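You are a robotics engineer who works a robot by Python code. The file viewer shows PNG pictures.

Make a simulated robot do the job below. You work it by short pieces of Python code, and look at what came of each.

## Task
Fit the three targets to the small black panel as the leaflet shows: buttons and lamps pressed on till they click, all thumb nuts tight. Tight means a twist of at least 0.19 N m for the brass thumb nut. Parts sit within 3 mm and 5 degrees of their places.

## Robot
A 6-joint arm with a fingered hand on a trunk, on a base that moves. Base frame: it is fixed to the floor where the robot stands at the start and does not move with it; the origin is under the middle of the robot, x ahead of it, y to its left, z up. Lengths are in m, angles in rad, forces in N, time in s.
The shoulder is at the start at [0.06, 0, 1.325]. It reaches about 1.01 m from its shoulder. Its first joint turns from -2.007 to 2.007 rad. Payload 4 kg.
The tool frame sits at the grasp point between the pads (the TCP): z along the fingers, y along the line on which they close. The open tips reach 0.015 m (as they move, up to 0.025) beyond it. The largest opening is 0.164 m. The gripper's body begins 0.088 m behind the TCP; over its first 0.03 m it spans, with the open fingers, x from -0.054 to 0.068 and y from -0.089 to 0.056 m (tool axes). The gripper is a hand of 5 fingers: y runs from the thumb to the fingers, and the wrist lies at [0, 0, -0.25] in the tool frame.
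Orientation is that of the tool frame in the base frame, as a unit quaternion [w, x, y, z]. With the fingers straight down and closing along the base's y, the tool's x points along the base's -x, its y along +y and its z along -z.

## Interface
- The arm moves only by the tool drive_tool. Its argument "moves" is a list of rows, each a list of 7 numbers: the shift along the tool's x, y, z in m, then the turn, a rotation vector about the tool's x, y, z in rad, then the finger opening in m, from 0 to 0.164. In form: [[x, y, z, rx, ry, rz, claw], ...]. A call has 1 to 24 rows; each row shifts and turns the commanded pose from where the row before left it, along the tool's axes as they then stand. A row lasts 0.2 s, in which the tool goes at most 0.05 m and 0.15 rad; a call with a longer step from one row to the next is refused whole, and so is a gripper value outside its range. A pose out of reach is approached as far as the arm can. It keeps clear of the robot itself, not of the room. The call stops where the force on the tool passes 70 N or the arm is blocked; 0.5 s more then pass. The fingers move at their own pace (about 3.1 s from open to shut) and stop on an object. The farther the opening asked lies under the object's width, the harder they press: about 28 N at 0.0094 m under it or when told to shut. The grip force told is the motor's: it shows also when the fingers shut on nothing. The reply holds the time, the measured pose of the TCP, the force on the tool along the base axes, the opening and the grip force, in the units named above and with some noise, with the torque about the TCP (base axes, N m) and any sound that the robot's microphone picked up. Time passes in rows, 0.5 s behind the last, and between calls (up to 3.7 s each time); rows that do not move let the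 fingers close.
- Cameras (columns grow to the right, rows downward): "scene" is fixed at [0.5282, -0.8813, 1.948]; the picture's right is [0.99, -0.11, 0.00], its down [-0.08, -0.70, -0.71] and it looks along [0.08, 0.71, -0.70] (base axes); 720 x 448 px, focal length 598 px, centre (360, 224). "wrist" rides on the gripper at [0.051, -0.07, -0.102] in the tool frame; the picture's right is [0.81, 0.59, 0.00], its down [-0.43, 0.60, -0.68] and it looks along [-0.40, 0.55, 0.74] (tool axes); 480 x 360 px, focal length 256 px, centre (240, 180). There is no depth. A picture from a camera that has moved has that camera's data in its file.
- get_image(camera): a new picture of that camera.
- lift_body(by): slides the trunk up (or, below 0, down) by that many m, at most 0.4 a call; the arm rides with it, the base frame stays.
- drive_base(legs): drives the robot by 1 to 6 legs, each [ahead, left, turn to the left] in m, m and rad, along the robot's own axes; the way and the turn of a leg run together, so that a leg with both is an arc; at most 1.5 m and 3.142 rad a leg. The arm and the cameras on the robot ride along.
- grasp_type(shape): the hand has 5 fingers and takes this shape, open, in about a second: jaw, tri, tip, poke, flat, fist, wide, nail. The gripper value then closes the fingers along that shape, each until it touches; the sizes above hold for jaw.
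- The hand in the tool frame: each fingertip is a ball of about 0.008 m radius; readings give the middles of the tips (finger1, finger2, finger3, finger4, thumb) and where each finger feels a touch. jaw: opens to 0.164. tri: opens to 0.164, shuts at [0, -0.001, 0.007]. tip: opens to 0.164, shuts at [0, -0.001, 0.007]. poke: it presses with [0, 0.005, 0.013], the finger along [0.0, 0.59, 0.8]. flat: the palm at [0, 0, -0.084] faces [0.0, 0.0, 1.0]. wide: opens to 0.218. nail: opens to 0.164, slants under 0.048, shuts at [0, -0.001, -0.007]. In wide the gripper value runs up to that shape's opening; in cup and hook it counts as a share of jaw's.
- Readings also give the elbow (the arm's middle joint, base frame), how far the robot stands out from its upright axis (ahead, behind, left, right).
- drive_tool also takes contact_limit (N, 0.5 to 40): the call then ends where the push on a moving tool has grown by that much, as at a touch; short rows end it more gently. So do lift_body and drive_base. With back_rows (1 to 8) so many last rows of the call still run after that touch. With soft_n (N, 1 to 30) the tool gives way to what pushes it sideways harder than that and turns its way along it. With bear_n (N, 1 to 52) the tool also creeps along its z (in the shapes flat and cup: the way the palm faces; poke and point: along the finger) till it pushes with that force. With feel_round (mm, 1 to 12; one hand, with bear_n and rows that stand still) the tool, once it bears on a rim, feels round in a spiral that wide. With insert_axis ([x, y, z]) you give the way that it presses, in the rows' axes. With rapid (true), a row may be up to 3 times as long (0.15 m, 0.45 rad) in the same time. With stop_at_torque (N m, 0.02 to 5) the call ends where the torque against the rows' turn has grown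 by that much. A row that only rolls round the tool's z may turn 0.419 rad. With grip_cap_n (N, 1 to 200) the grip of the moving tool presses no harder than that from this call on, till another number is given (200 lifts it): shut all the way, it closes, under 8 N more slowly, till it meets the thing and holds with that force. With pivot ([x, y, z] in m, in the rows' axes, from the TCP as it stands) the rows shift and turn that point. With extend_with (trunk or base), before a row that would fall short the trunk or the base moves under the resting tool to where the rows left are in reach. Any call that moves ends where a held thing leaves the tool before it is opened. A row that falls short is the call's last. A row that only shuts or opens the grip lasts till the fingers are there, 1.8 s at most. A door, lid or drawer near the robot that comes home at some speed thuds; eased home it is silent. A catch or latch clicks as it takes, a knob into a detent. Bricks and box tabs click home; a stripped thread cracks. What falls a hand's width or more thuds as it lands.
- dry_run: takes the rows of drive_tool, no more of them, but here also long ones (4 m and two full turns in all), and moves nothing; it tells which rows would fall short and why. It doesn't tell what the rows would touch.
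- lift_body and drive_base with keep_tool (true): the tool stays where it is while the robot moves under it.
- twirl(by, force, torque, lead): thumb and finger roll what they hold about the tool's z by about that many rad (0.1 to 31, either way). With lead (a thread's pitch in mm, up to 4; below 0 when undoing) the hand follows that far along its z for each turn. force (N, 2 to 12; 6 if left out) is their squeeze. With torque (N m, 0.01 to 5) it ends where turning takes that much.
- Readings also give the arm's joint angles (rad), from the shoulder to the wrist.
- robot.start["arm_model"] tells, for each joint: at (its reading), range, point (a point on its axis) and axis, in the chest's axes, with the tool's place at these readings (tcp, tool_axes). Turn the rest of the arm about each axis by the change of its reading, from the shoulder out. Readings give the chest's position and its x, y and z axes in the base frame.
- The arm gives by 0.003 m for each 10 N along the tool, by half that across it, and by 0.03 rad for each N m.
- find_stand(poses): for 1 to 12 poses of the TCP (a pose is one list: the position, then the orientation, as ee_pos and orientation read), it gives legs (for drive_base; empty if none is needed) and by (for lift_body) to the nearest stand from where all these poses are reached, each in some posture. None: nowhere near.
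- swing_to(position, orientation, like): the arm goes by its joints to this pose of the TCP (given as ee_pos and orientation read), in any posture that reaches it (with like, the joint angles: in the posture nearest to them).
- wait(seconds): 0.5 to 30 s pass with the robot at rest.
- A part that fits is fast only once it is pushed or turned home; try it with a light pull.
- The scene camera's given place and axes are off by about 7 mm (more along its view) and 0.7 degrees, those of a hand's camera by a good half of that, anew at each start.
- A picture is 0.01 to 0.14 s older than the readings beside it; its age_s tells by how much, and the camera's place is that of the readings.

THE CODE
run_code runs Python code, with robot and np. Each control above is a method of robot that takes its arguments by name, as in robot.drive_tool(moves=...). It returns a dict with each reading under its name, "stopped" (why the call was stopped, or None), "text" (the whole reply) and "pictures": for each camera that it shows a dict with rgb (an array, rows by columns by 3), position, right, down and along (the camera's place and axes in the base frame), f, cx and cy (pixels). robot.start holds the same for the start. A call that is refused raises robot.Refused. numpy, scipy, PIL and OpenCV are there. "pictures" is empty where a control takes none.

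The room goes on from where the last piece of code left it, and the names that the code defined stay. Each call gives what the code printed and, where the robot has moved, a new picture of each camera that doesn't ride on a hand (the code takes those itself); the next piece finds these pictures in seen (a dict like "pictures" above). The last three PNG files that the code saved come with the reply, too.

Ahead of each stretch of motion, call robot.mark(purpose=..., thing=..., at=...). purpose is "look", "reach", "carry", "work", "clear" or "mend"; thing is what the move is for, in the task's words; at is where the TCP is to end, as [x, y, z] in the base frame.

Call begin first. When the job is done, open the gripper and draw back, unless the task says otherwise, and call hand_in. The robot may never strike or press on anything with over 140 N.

Request:
begin()

```text
The code runs in /workdir/runs/start0.
clock: 0.0
ee_pos: [0.4437, -0.2314, 1.1009]
orientation: [-0.001, 0.0, 1.0, 0.001]
force: [-0.4, -0.4, -0.4]
torque: [-0.01, -0.01, 0.03]
finger_gap: 0.1642
grasp_force: 0.0
shape: jaw
fingertips: [[0.0853, -0.0279, 0.0069], [0.0532, 0.0733, 0.007], [-0.0528, 0.0727, 0.0072], [-0.0855, -0.0275, 0.0073], [-0.0001, -0.0898, 0.007]]
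joint angles: [0.545, 0.367, 0.0, 2.091, 0.0, 0.684, -2.115]
elbow: [0.1987, -0.0828, 1.6403]
trunk travel left (down, up): [-0.853, 0.137]
robot x, y, heading: [-0.0005, 0.0014, -0.001]
stands out: [0.541, 0.33, 0.308, 0.331]
chest position: [0.0022, 0.0006, 1.3248]
chest axes: [[1.0, 0.0, -0.001], [0.0, 1.0, 0.0], [0.001, 0.0, 1.0]]
at 0 s; pictures: scene
```

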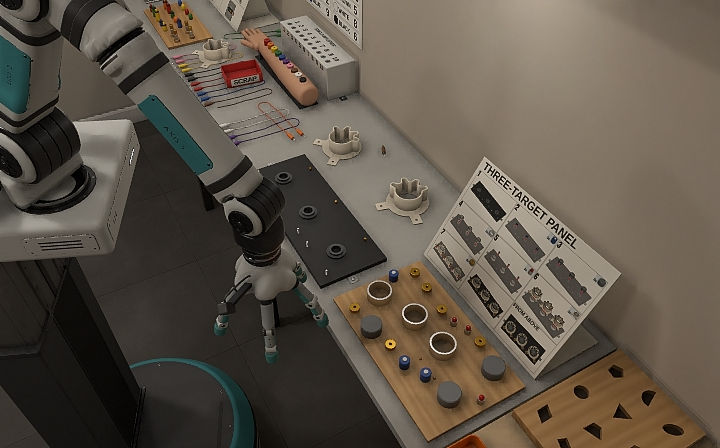

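```python
import numpy as np, cv2
from PIL import Image
print(robot.start.keys())
print(robot.start['arm_model'])
s=robot.get_image(camera='scene'); w=robot.get_image(camera='wrist')
print(s.keys()); 
S=s['pictures']['scene']; W=w['pictures']['wrist']
print({k:v for k,v in S.items() if k!='rgb'}); print({k:v for k,v in W.items() if k!='rgb'})
def save(rgb,name,box=None,sc=1):
    im=Image.fromarray(np.asarray(rgb).astype(np.uint8))
    if box: im=im.crop(box)
    im=im.resize((int(im.width*sc),int(im.height*sc)),Image.LANCZOS); im.save(name)
save(S['rgb'],'a.png',(410,140,640,390),5)
save(S['rgb'],'b.png',(250,130,540,448),4)
save(W['rgb'],'c.png',None,2)
```

```text
dict_keys(['stopped', 'text', 'clock', 'ee_pos', 'orientation', 'force', 'torque', 'finger_gap', 'grasp_force', 'shape', 'fingertips', 'joint angles', 'elbow', 'trunk travel left (down, up)', 'robot x, y, heading', 'stands out', 'chest position', 'chest axes', 'pictures', 'arm_model'])
{'at': [0.54472, 0.36634, 0.0, 2.09178, 0.0, 0.68347, -2.11551], 'range': [[-1.95477, 1.95477], [-0.31416, 2.70526], [0.0, 0.0], [0.03491, 2.56563], [-2.86234, 2.86234], [-1.41372, 1.41372], [-3.00197, 3.00197]], 'point': [[0.0587, 0.0, -0.0996], [0.0586, 0.0, 0.0004], [0.0909, -0.0197, 0.0992], [0.1975, -0.0843, 0.3159], [0.2932, -0.1423, 0.2403], [0.442, -0.2323, 0.0274], [0.442, -0.2323, -0.0426]], 'axis': [[0.001, 0.0, -1.0], [0.5181, 0.8553, 0.0006], [0.0, 0.0, 0.0], [0.5181, 0.8553, 0.0006], [0.541, -0.3272, -0.7748], [0.5181, 0.8553, 0.0005], [0.001, 0.0, -1.0]], 'slides': [False, False, False, False, False, False, False], 'tcp': [0.4422, -0.2323, -0.2226], 'tool_axes': [[-1.0, -0.0001, -0.001], [-0.0001, 1.0, 0.0], [0.001, 0.0, -1.0]]}
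dict_keys(['stopped', 'text', 'taken', 'pictures'])
{'position': array([ 0.5282, -0.8813,  1.948 ]), 'right': array([ 0.9939, -0.1104,  0.    ]), 'down': array([-0.0775, -0.6976, -0.7123]), 'along': array([ 0.0787,  0.7079, -0.7019]), 'f': 597.8, 'cx': 360.0, 'cy': 224.0, 'age_s': 0.075}
{'position': array([ 0.3929, -0.3029,  1.2035]), 'right': array([-8.093e-01,  5.874e-01,  3.000e-04]), 'down': array([0.433 , 0.5961, 0.6762]), 'along': array([ 0.397 ,  0.5473, -0.7368]), 'f': 256.0, 'cx': 240.0, 'cy': 180.0, 'age_s': 0.091}
at 0 s; pictures: a.png, b.png, c.png
```

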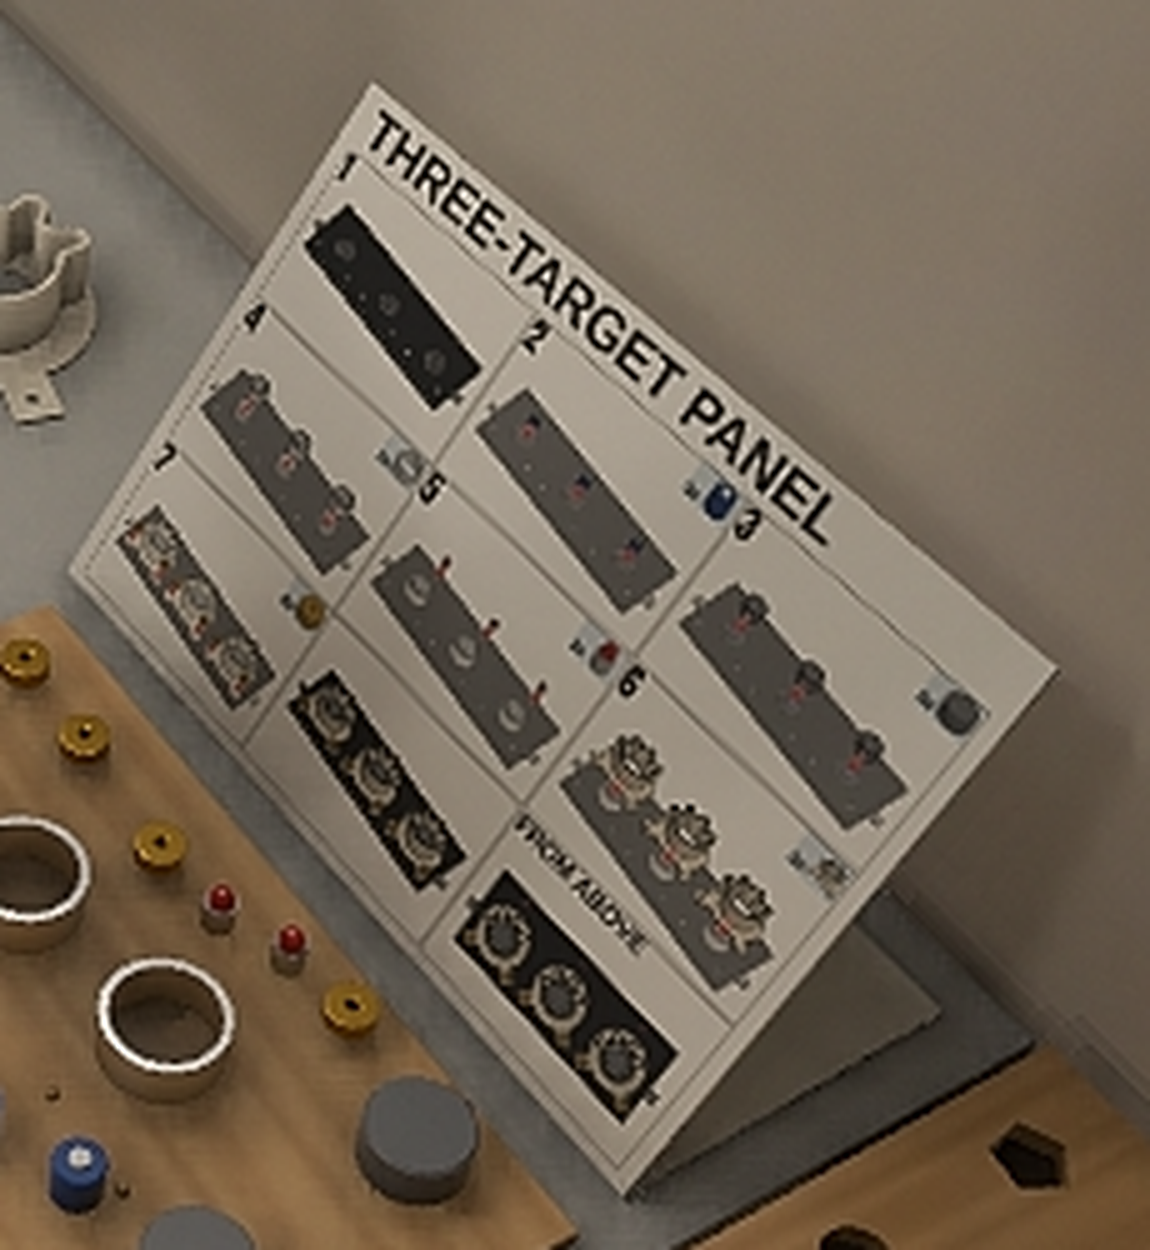

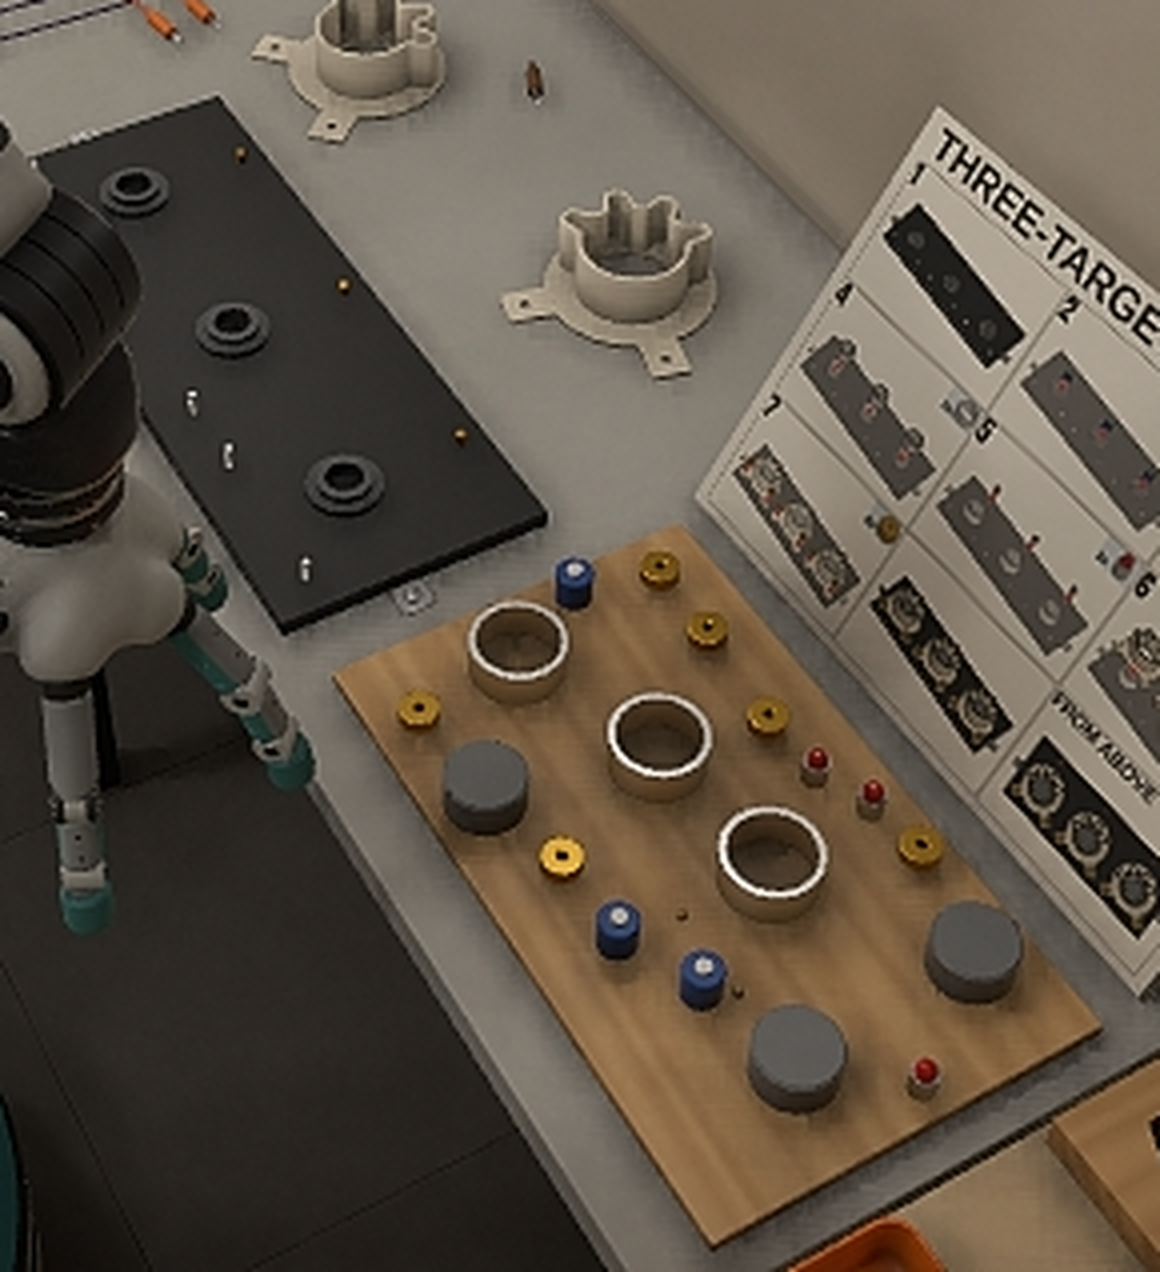

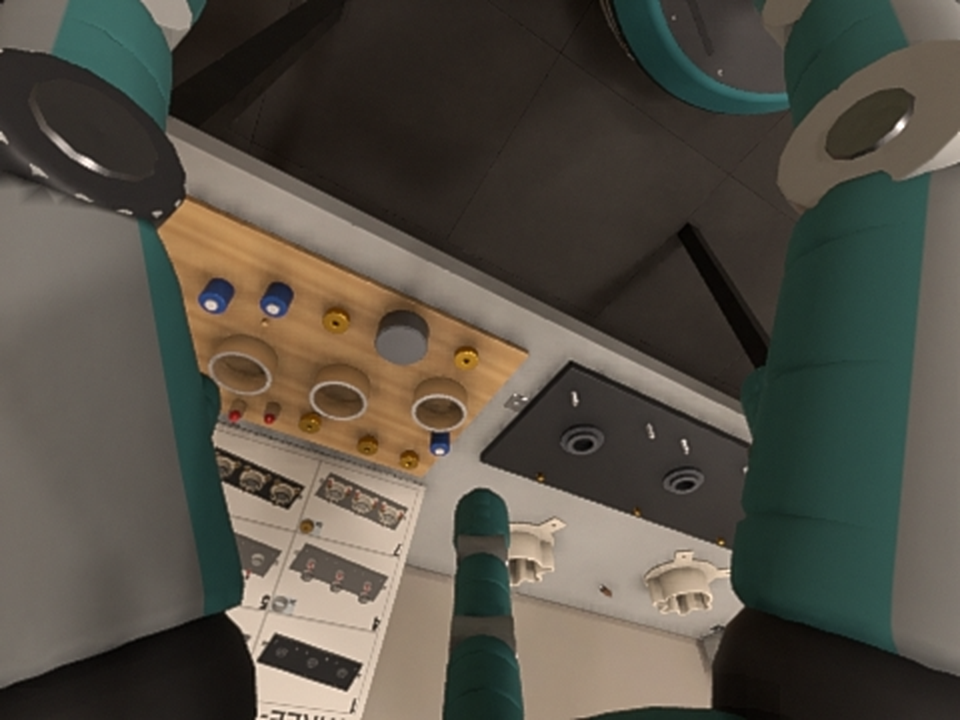

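```python
def grab(cam,n=8):
    ims=[]
    for i in range(n):
        p=robot.get_image(camera=cam)['pictures'][cam]; ims.append(np.asarray(p['rgb']).astype(np.float32))
    q=dict(p); q['rgb']=np.mean(ims,0); return q
S0=grab('scene',12); W0=grab('wrist',12)
save(S0['rgb'],'a.png',(130,0,440,250),4)
src=np.float32([[484.5,156.5],[621.5,273.5],[535,379],[424,255]])
dst=np.float32([[0,0],[1500,0],[1500,1050],[0,1050]])
H=cv2.getPerspectiveTransform(src,dst)
im=cv2.warpPerspective(S0['rgb'],H,(1500,1050),flags=cv2.INTER_LANCZOS4)
save(np.clip(im*1.3,0,255),'b.png')
print(robot.get_image(camera='scene')['text'])
```

```text
taken
at 0 s; pictures: a.png, b.png
```

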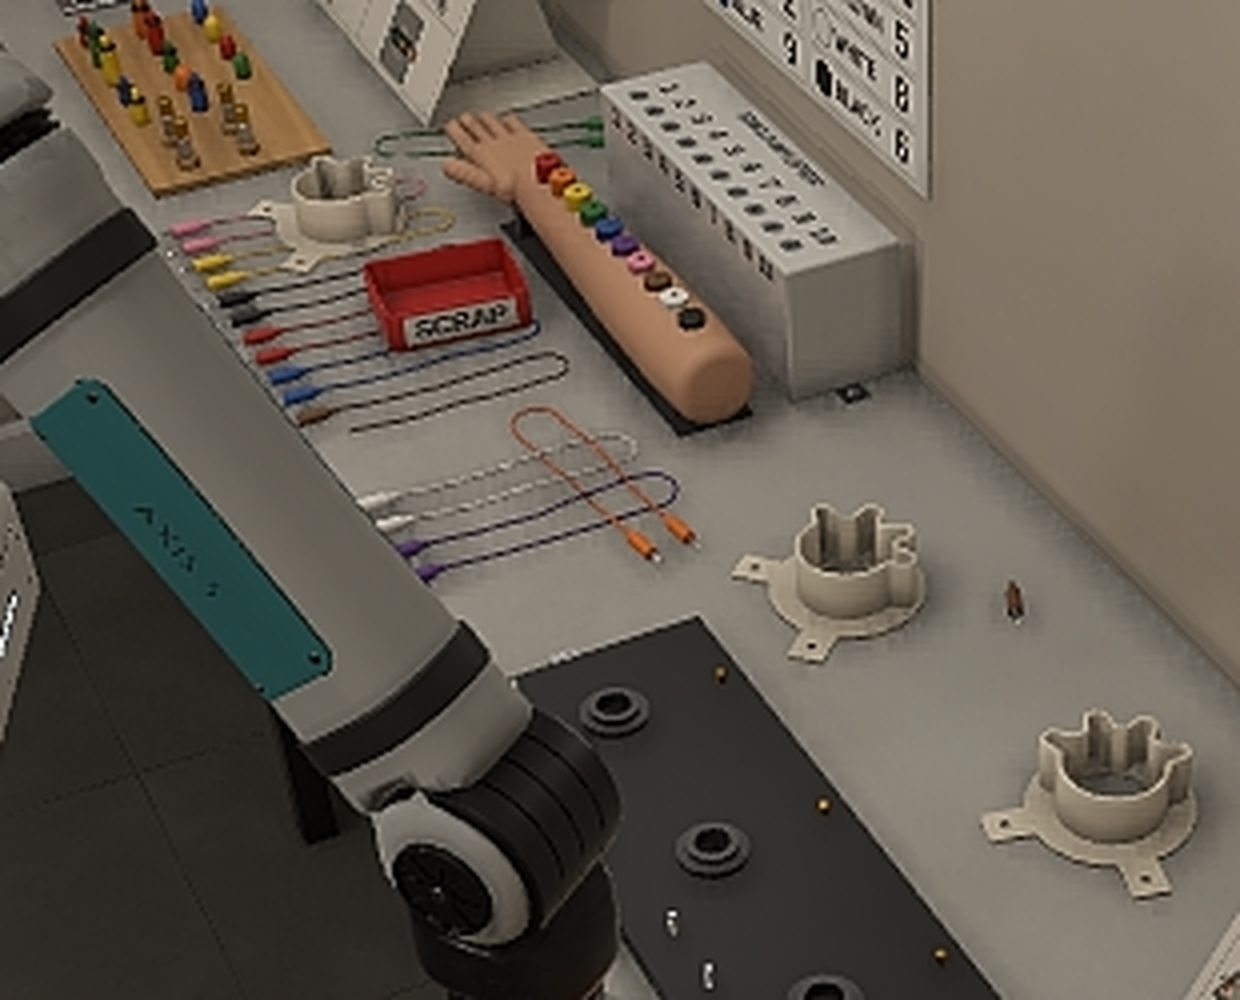

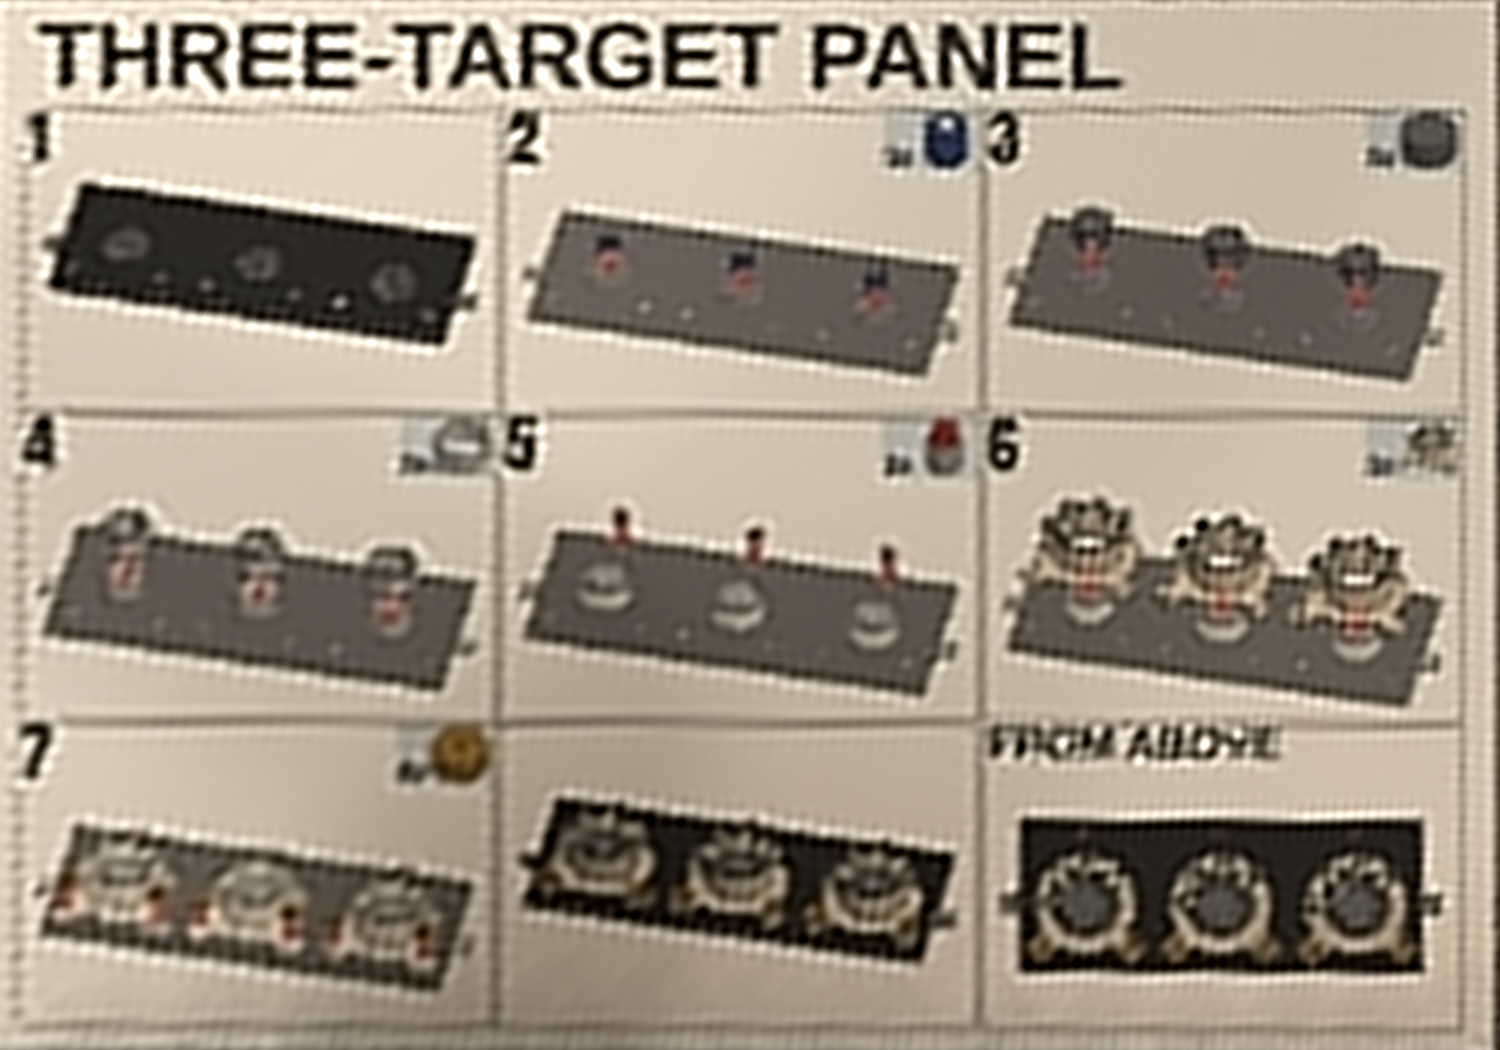

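```python
def ray(P,u,v):
    d=np.array(P['along'])+np.array(P['right'])*(u-P['cx'])/P['f']+np.array(P['down'])*(v-P['cy'])/P['f']
    return np.array(P['position'],float),d/np.linalg.norm(d)
def onz(P,u,v,z):
    o,d=ray(P,u,v); return o+d*(z-o[2])/d[2]
def proj(P,X):
    X=np.asarray(X,float)-np.array(P['position']); z=X@np.array(P['along'])
    return np.stack([P['cx']+P['f']*(X@np.array(P['right']))/z,P['cy']+P['f']*(X@np.array(P['down']))/z],-1)
def tri(obs):
    A=np.zeros((3,3));b=np.zeros(3)
    for P,u,v in obs:
        o,d=ray(P,u,v);M=np.eye(3)-np.outer(d,d);A+=M;b+=M@o
    X=np.linalg.solve(A,b)
    return X,[np.round(proj(P,X)-[u,v],1) for P,u,v in obs]
sb=lambda x,y:(250+x/4,130+y/4)
wb=lambda x,y:(x/2,y/2)
F={'pc1':((285,625),(570,362)),'pc2':((546,513),(481,457)),'bc':((333,677),(528,351)),'sockA':((345,472),(582,441)),'sockB':((233,318),(684,482)),
'ring1':((518,640),(439,412)),'ring2':((659,735),(338,400)),'ring3':((772,851),(241,373)),'nut1':((418,707),(467,359)),'nut2':((562,856),(336,322)),'blue1':((575,569),(440,451)),'blue2':((619,916),(273,308)),'blue3':((704,966),(211,305)),'cap1':((485,775),(402,344)),
'pinA':((460,435),(541,478)),'pinB':((343,286),(637,513))}
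for k,(a,b) in F.items():
    X,e=tri([(S0,*sb(*a)),(W0,*wb(*b))]); print(k,X.round(4),e)
save(W0['rgb'],'a.png',(80,120,260,260),7)
save(W0['rgb'],'b.png',(230,160,380,320),7)
save(W0['rgb'],'c.png',(100,215,220,360),7)
```

```text
pc1 [0.5381 0.072  0.789 ] [array([0.4, 1.9]), array([1.2, 1.7])]
pc2 [0.7118 0.1418 0.7979] [array([0.4, 1. ]), array([0.7, 0.8])]
bc [0.5637 0.0223 0.7978] [array([0.2, 1.5]), array([0.8, 1.5])]
sockA [0.5865 0.1871 0.8017] [array([0.8, 1.4]), array([1.3, 1.1])]
sockB [0.5195 0.3579 0.7922] [array([0.2, 0.2]), array([0.2, 0.1])]
ring1 [0.6746 0.0116 0.8328] [array([0.2, 1.1]), array([0.6, 1. ])]
ring2 [ 0.7447 -0.07    0.8378] [array([0., 1.]), array([0.4, 0.9])]
ring3 [ 0.7921 -0.1552  0.8393] [array([-0.1,  0.9]), array([0.3, 0.9])]
nut1 [ 0.6107 -0.0229  0.8203] [array([0.1, 1.5]), array([0.7, 1.5])]
nut2 [ 0.6782 -0.1385  0.8271] [array([-0.2,  1.3]), array([0.4, 1.4])]
blue1 [0.7172 0.0652 0.8319] [array([0.2, 0.6]), array([0.4, 0.5])]
blue2 [ 0.7011 -0.1884  0.8408] [array([-0.3,  1.2]), array([0.3, 1.4])]
blue3 [ 0.7407 -0.2234  0.8421] [array([-0.2,  0.8]), array([0.2, 1. ])]
cap1 [ 0.6421 -0.0849  0.8336] [array([-0.1,  1.5]), array([0.5, 1.6])]
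pinA [0.6628 0.207  0.8118] [array([0.2, 0.3]), array([0.2, 0.2])]
pinB [0.5978 0.3642 0.8097] [array([0., 0.]), array([-0., -0.])]
at 0 s; pictures: a.png, b.png, c.png
```

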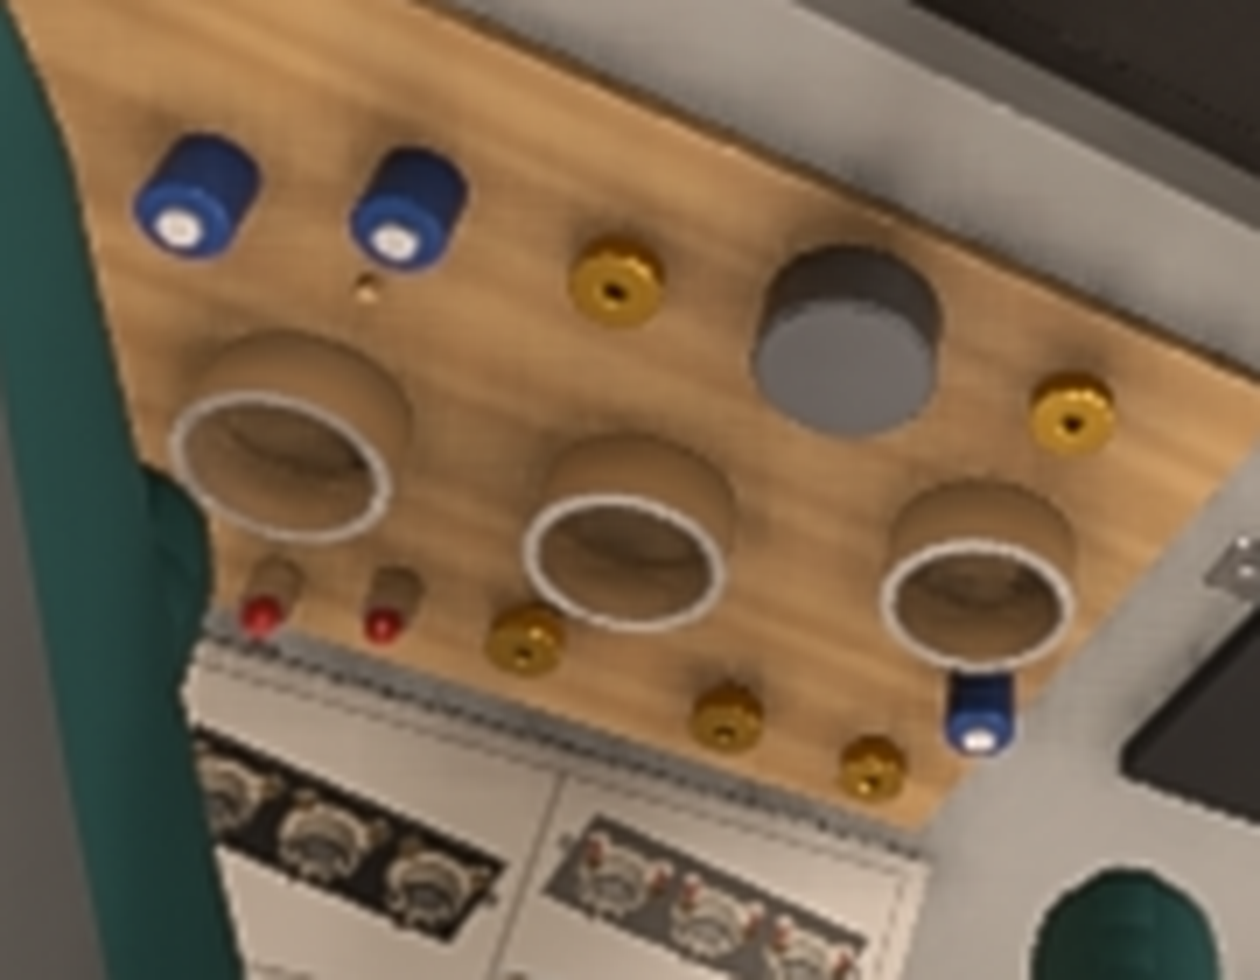

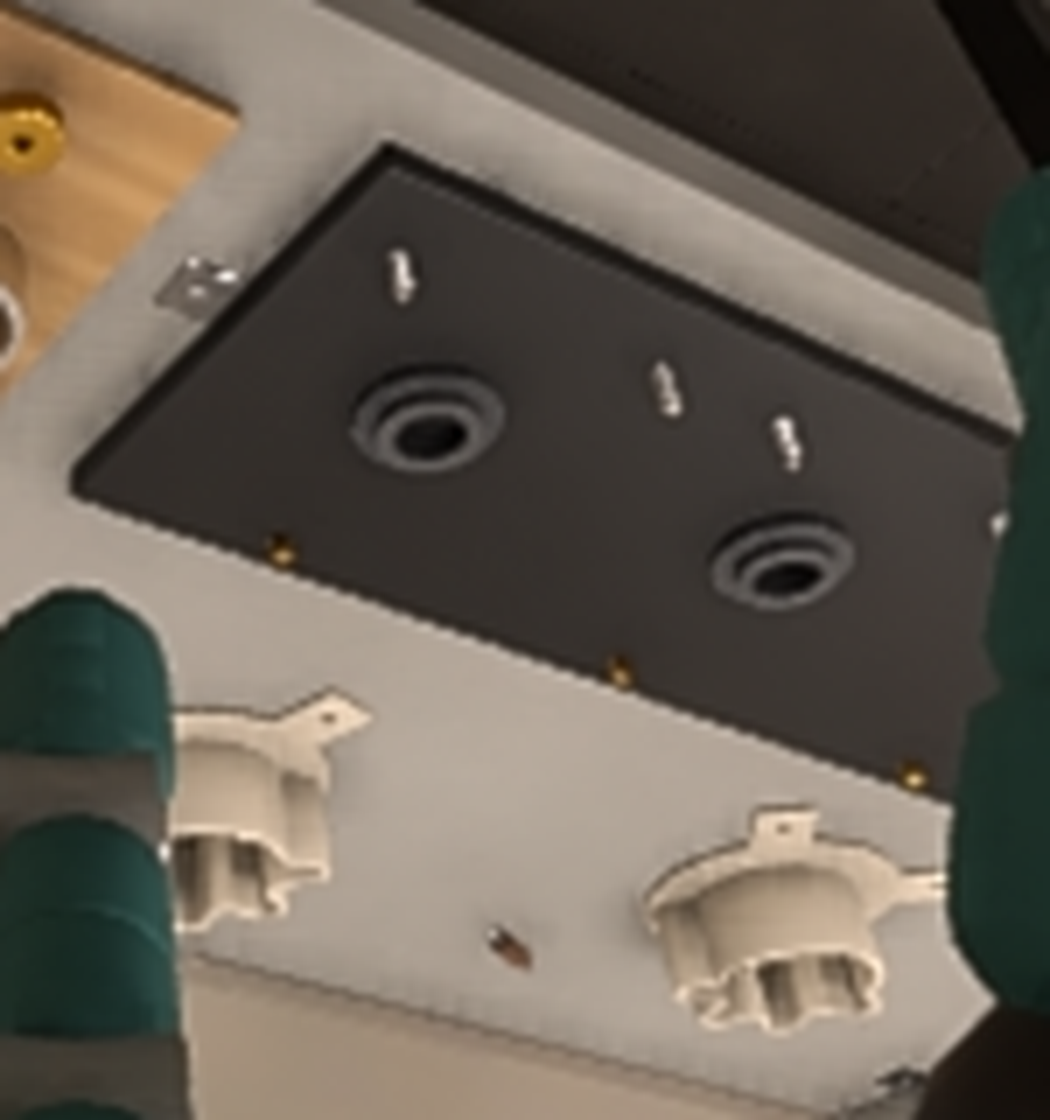

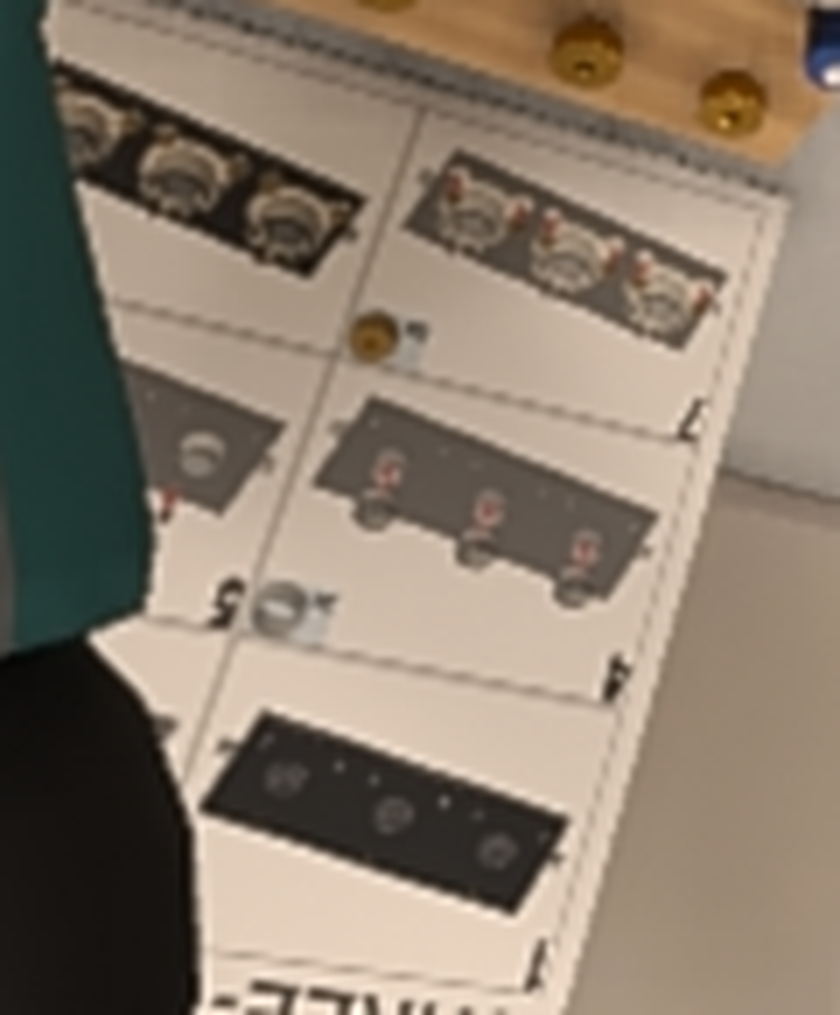

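```python
sa=lambda x,y:(130+x/4,y/4)
A=onz(S0,*sb(345,472),0.808);B=onz(S0,*sb(233,318),0.808);C=onz(S0,*sb(134,184),0.808)
print(A,B,C)
dv=(C-A)/np.linalg.norm(C-A); th=np.arctan2(-dv[0],dv[1]); print('th',th,np.degrees(th))
Rb=np.array([[np.cos(th),-np.sin(th),0],[np.sin(th),np.cos(th),0],[0,0,1]])
uv=lambda X:(np.asarray(X)@Rb).round(3)
for k,(p,z) in dict(A=(sb(345,472),.808),B=(sb(233,318),.808),C=(sb(134,184),.808),pinA=(sb(460,435),.81),pinC=(sb(240,153),.81),stud1=(sb(306,560),.82),stud2=(sb(228,446),.82),stud3=(sb(192,392),.82),
 h1=(sb(633,290),.795),h2=(sa(845,590),.795),h3=(sa(340,220),.795),edge1=(sb(320,790),.79),edge2=(sb(620,1260),.79),
 bc1=(sb(333,677),.8),bc2=(sb(680,525),.8),bc3=(sb(1100,1028),.8),bc4=(sb(715,1243),.8),
 blue1=(sb(575,569),.83),blue2=(sb(619,916),.83),blue3=(sb(704,966),.83),cap1=(sb(485,775),.83),cap2=(sb(797,1045),.83),cap3=(sb(973,940),.83),
 r1=(sb(518,640),.83),r2=(sb(659,735),.83),r3=(sb(772,851),.83),l1=(sb(817,758),.83),l2=(sb(873,791),.83),l3=(sb(926,1070),.83),
 n1=(sb(418,707),.815),n2=(sb(562,856),.815),n3=(sb(660,567),.815),n4=(sb(707,627),.815),n5=(sb(768,714),.815),n6=(sb(920,845),.815),
 leaf1=((424,255),.79),leaf2=((535,379),.79),leg1=((209,209),0),leg2=((277,327),0),wall=(sb(700,110),.79)).items():
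    X=onz(S0,*p,z); print(k,X.round(3),uv(X))
for p in [(344,114),(165,3)]:
    X=onz(W0,*p,0);print('leg',X.round(3),uv(X))
# leaflet top
o,d=ray(S0,484.5,156.5); v0=uv(onz(S0,424,255,.79))[1]; t=(v0-(o@Rb)[1])/((d@Rb)[1]); print('leaf top',uv(o+t*d))
save(S0['rgb'],'a.png',None,2)
```

```text
[0.58454001 0.18657387 0.808     ] [0.51910904 0.3415496  0.808     ] [0.45346364 0.49446904 0.808     ]
th 0.4024782624252447 23.060305782725305
A [0.585 0.187 0.808] [ 0.611 -0.057  0.808]
B [0.519 0.342 0.808] [0.611 0.111 0.808]
C [0.453 0.494 0.808] [0.611 0.277 0.808]
pinA [0.663 0.21  0.81 ] [ 0.692 -0.067  0.81 ]
pinC [0.533 0.519 0.81 ] [0.694 0.269 0.81 ]
stud1 [0.554 0.103 0.82 ] [ 0.55  -0.122  0.82 ]
stud2 [0.51  0.207 0.82 ] [ 0.55  -0.009  0.82 ]
stud3 [0.488 0.259 0.82 ] [0.551 0.047 0.82 ]
h1 [0.804 0.353 0.795] [0.878 0.01  0.795]
h2 [0.637 0.63  0.795] [0.833 0.33  0.795]
h3 [0.205 1.265 0.795] [0.684 1.084 0.795]
edge1 [ 0.55 -0.05  0.79] [ 0.486 -0.261  0.79 ]
edge2 [ 0.678 -0.351  0.79 ] [ 0.486 -0.589  0.79 ]
bc1 [0.564 0.025 0.8  ] [ 0.529 -0.198  0.8  ]
bc2 [0.795 0.124 0.8  ] [ 0.78  -0.198  0.8  ]
bc3 [ 0.953 -0.257  0.8  ] [ 0.776 -0.61   0.8  ]
bc4 [ 0.725 -0.353  0.8  ] [ 0.529 -0.608  0.8  ]
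blue1 [0.717 0.069 0.83 ] [ 0.687 -0.218  0.83 ]
blue2 [ 0.704 -0.179  0.83 ] [ 0.578 -0.44   0.83 ]
blue3 [ 0.744 -0.214  0.83 ] [ 0.6   -0.489  0.83 ]
cap1 [ 0.643 -0.078  0.83 ] [ 0.561 -0.324  0.83 ]
cap2 [ 0.783 -0.266  0.83 ] [ 0.616 -0.551  0.83 ]
cap3 [ 0.891 -0.215  0.83 ] [ 0.735 -0.546  0.83 ]
r1 [0.675 0.017 0.83 ] [ 0.628 -0.249  0.83 ]
r2 [ 0.747 -0.062  0.83 ] [ 0.663 -0.349  0.83 ]
r3 [ 0.795 -0.147  0.83 ] [ 0.674 -0.447  0.83 ]
l1 [ 0.834 -0.088  0.83 ] [ 0.733 -0.407  0.83 ]
l2 [ 0.86  -0.114  0.83 ] [ 0.747 -0.442  0.83 ]
l3 [ 0.846 -0.287  0.83 ] [ 0.666 -0.595  0.83 ]
n1 [ 0.611 -0.015  0.815] [ 0.557 -0.253  0.815]
n2 [ 0.681 -0.127  0.815] [ 0.577 -0.384  0.815]
n3 [0.773 0.077 0.815] [ 0.742 -0.232  0.815]
n4 [0.793 0.027 0.815] [ 0.74  -0.286  0.815]
n5 [ 0.816 -0.043  0.815] [ 0.734 -0.359  0.815]
n6 [ 0.882 -0.142  0.815] [ 0.756 -0.477  0.815]
leaf1 [0.812 0.153 0.79 ] [ 0.807 -0.177  0.79 ]
leaf2 [ 0.985 -0.235  0.79 ] [ 0.814 -0.602  0.79 ]
leg1 [0.043 1.264 0.   ] [0.535 1.146 0.   ]
leg2 [0.357 0.543 0.   ] [0.541 0.36  0.   ]
wall [0.892 0.557 0.79 ] [1.039 0.163 0.79 ]
leg [0.336 0.532 0.   ] [0.517 0.358 0.   ]
leg [ 0.727 -0.34   0.   ] [ 0.536 -0.598  0.   ]
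leaf top [ 0.957 -0.177  1.058]
at 0 s; pictures: a.png
```

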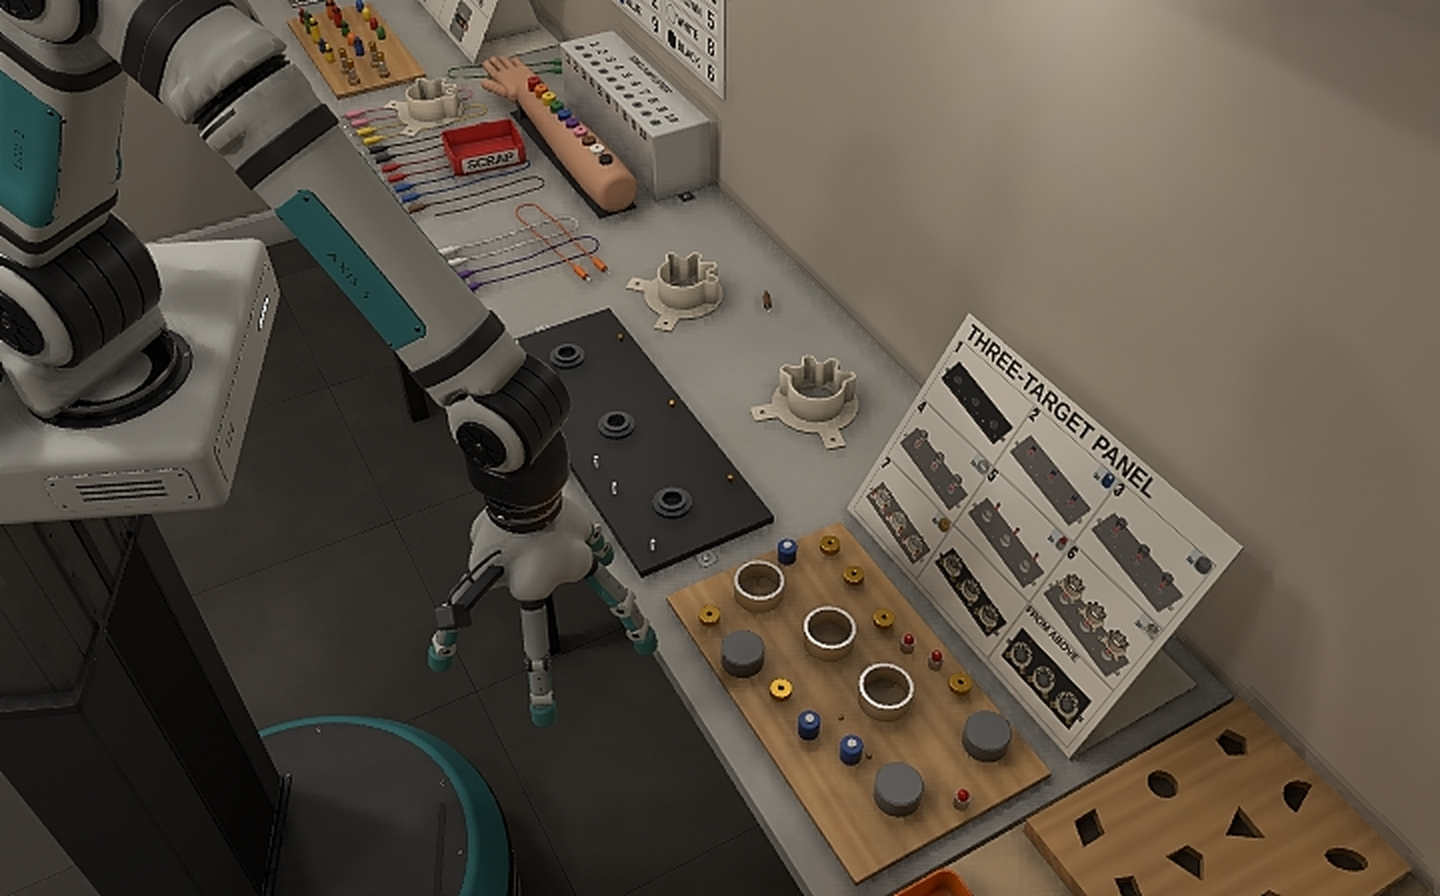

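```python
from scipy.spatial.transform import Rotation as Rot
import pickle
LOG=[]; PICS={'S0':S0,'W0':W0}
last=robot.start
def Rq(q): return Rot.from_quat([q[1],q[2],q[3],q[0]]).as_matrix()
def qR(R):
    q=Rot.from_matrix(R).as_quat(); return [q[3],q[0],q[1],q[2]]
def Rz(a): return np.array([[np.cos(a),-np.sin(a),0],[np.sin(a),np.cos(a),0],[0,0,1]])
RD=np.diag([-1.,1,-1])
def Rtool(psi): return Rz(th+psi)@RD   # yaw psi relative to the bench
Wd=lambda u,v,z: Rb@np.array([u,v,z],float)
def keep(r):
    global last
    last=r; LOG.append({k:v for k,v in r.items() if k!='pictures'}); return r
def leg_to(xy,h):
    x,y,h0=last['robot x, y, heading']; d=Rz(-h0)[:2,:2]@(np.array(xy[:2])-[x,y]); t=h-h0
    if abs(t)<1e-4: return [float(d[0]),float(d[1]),0.]
    V=np.array([[np.sin(t)/t,-(1-np.cos(t))/t],[(1-np.cos(t))/t,np.sin(t)/t]])
    a=np.linalg.solve(V,d); return [float(a[0]),float(a[1]),float(t)]
W0['ee']=np.array(robot.start['ee_pos']); W0['q']=robot.start['orientation']
leg=leg_to(Wd(0.14,-0.15,0),th); print(leg)
robot.mark(purpose='reach',thing='blue switch',at=[float(x) for x in Wd(0.584,-0.381,1.10)])
r=keep(robot.drive_base(legs=[leg])); print(r['text'])
def snap(name,n=6):
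    P=grab('wrist',n); P['ee']=np.array(last['ee_pos']); P['q']=last['orientation']; P['tips']=np.array(last['fingertips']); PICS[name]=P; return P
W1=snap('W1'); save(W1['rgb'],'a.png',None,3)
print({k:v for k,v in W1.items() if k!='rgb'})
for i in range(4): print(robot.get_image(camera='wrist')['pictures']['wrist']['position'])
```

```text
[0.16856867018757316, -0.12119765862714343, 0.4034782624252447]
clock: 2.1
ee_pos: [0.6868, -0.1236, 1.1012]
orientation: [-0.002, -0.197, 0.98, 0.0]
force: [0.0, -0.5, 0.4]
torque: [0.01, 0.02, 0.04]
finger_gap: 0.1642
grasp_force: 0.0
shape: jaw
fingertips: [[0.0853, -0.0279, 0.0069], [0.0532, 0.0733, 0.007], [-0.0528, 0.0727, 0.0072], [-0.0855, -0.0275, 0.0073], [-0.0001, -0.0898, 0.007]]
joint angles: [0.545, 0.367, 0.0, 2.091, -0.002, 0.686, -2.114]
elbow: [0.399, -0.0843, 1.6398]
trunk travel left (down, up): [-0.853, 0.137]
robot x, y, heading: [0.1847, -0.0808, 0.405]
stands out: [0.542, 0.333, 0.308, 0.331]
chest position: [0.1874, -0.0821, 1.3261]
chest axes: [[0.9218, 0.3876, -0.0014], [-0.3876, 0.9218, 0.0002], [0.0014, 0.0004, 1.0]]
{'position': array([ 0.6668, -0.2082,  1.2038]), 'right': array([-0.9737,  0.2279,  0.0015]), 'down': array([0.1691, 0.7178, 0.6754]), 'along': array([ 0.1529,  0.6579, -0.7374]), 'f': 256.0, 'cx': 240.0, 'cy': 180.0, 'age_s': 0.083, 'ee': array([ 0.6868, -0.1236,  1.1012]), 'q': [-0.002, -0.197, 0.98, 0.0], 'tips': array([[ 0.0853, -0.0279,  0.0069],
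       [ 0.0532,  0.0733,  0.007 ],
       [-0.0528,  0.0727,  0.0072],
       [-0.0855, -0.0275,  0.0073],
       [-0.0001, -0.0898,  0.007 ]])}
[ 0.6668 -0.2082  1.2038]
[ 0.6668 -0.2082  1.2038]
[ 0.6668 -0.2082  1.2038]
[ 0.6668 -0.2082  1.2038]
at 2 s; pictures: scene, a.png
```

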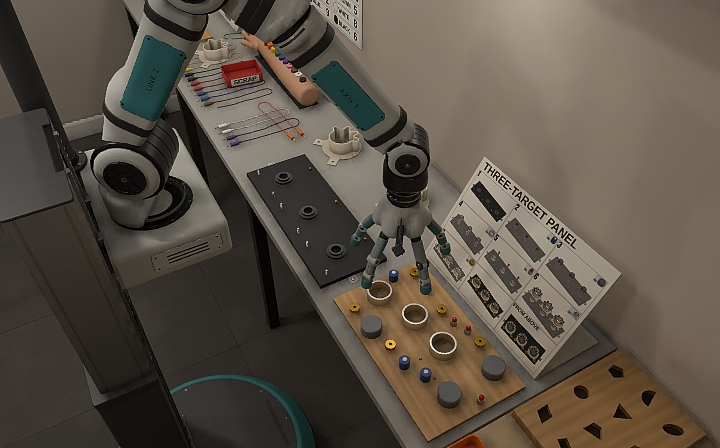

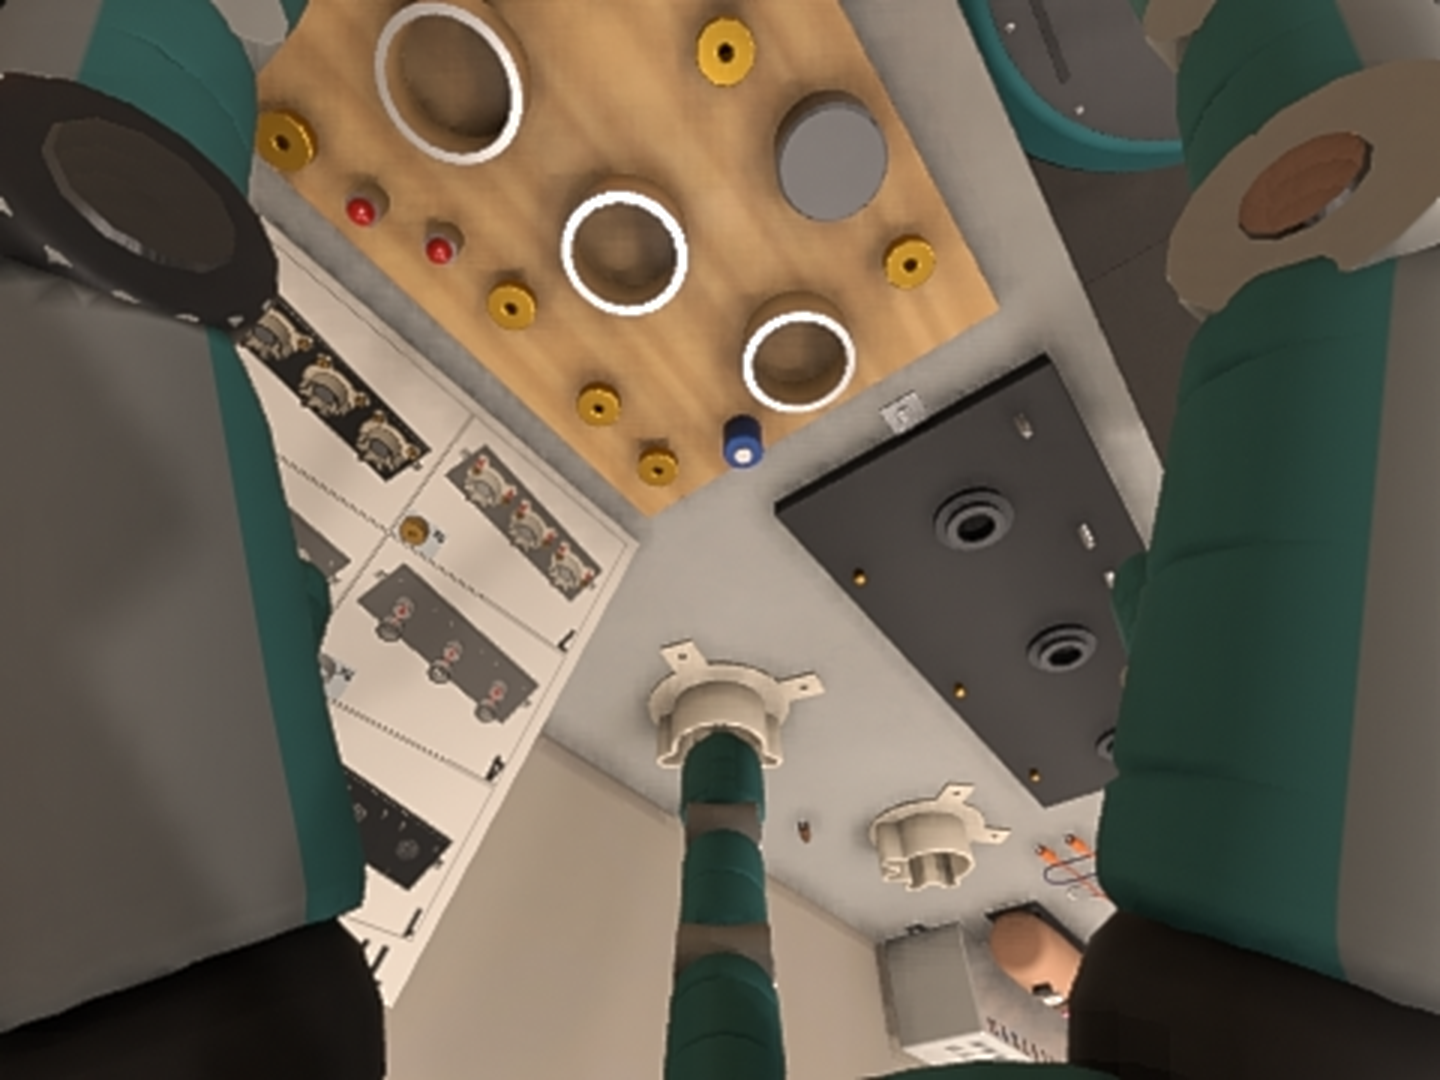

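```python
S1=grab('scene',8); PICS['S1']=S1
r=keep(robot.grasp_type(shape='tri')); print(r['text'])
W2=snap('W2'); save(W2['rgb'],'a.png',None,3)
S2=grab('scene',8); PICS['S2']=S2; save(S2['rgb'],'b.png',(320,150,480,320),6)
```

```text
clock: 3.0
ee_pos: [0.6857, -0.1248, 1.1011]
orientation: [-0.001, -0.197, 0.98, 0.0]
force: [-0.4, 0.6, 1.0]
torque: [0.0, 0.0, 0.02]
finger_gap: 0.1642
grasp_force: 0.1
shape: tri
fingertips: [[0.1107, -0.0355, -0.0094], [0.0532, 0.0733, 0.007], [-0.0528, 0.0727, 0.0072], [-0.1108, -0.0358, -0.0089], [-0.0001, -0.0898, 0.007]]
joint angles: [0.545, 0.367, 0.0, 2.091, -0.002, 0.686, -2.114]
elbow: [0.399, -0.0843, 1.6398]
trunk travel left (down, up): [-0.853, 0.137]
robot x, y, heading: [0.1848, -0.0809, 0.405]
stands out: [0.569, 0.333, 0.308, 0.331]
chest position: [0.1869, -0.0821, 1.3261]
chest axes: [[0.9219, 0.3875, -0.001], [-0.3875, 0.9219, 0.0], [0.001, 0.0004, 1.0]]
at 3 s; pictures: scene, a.png, b.png
```

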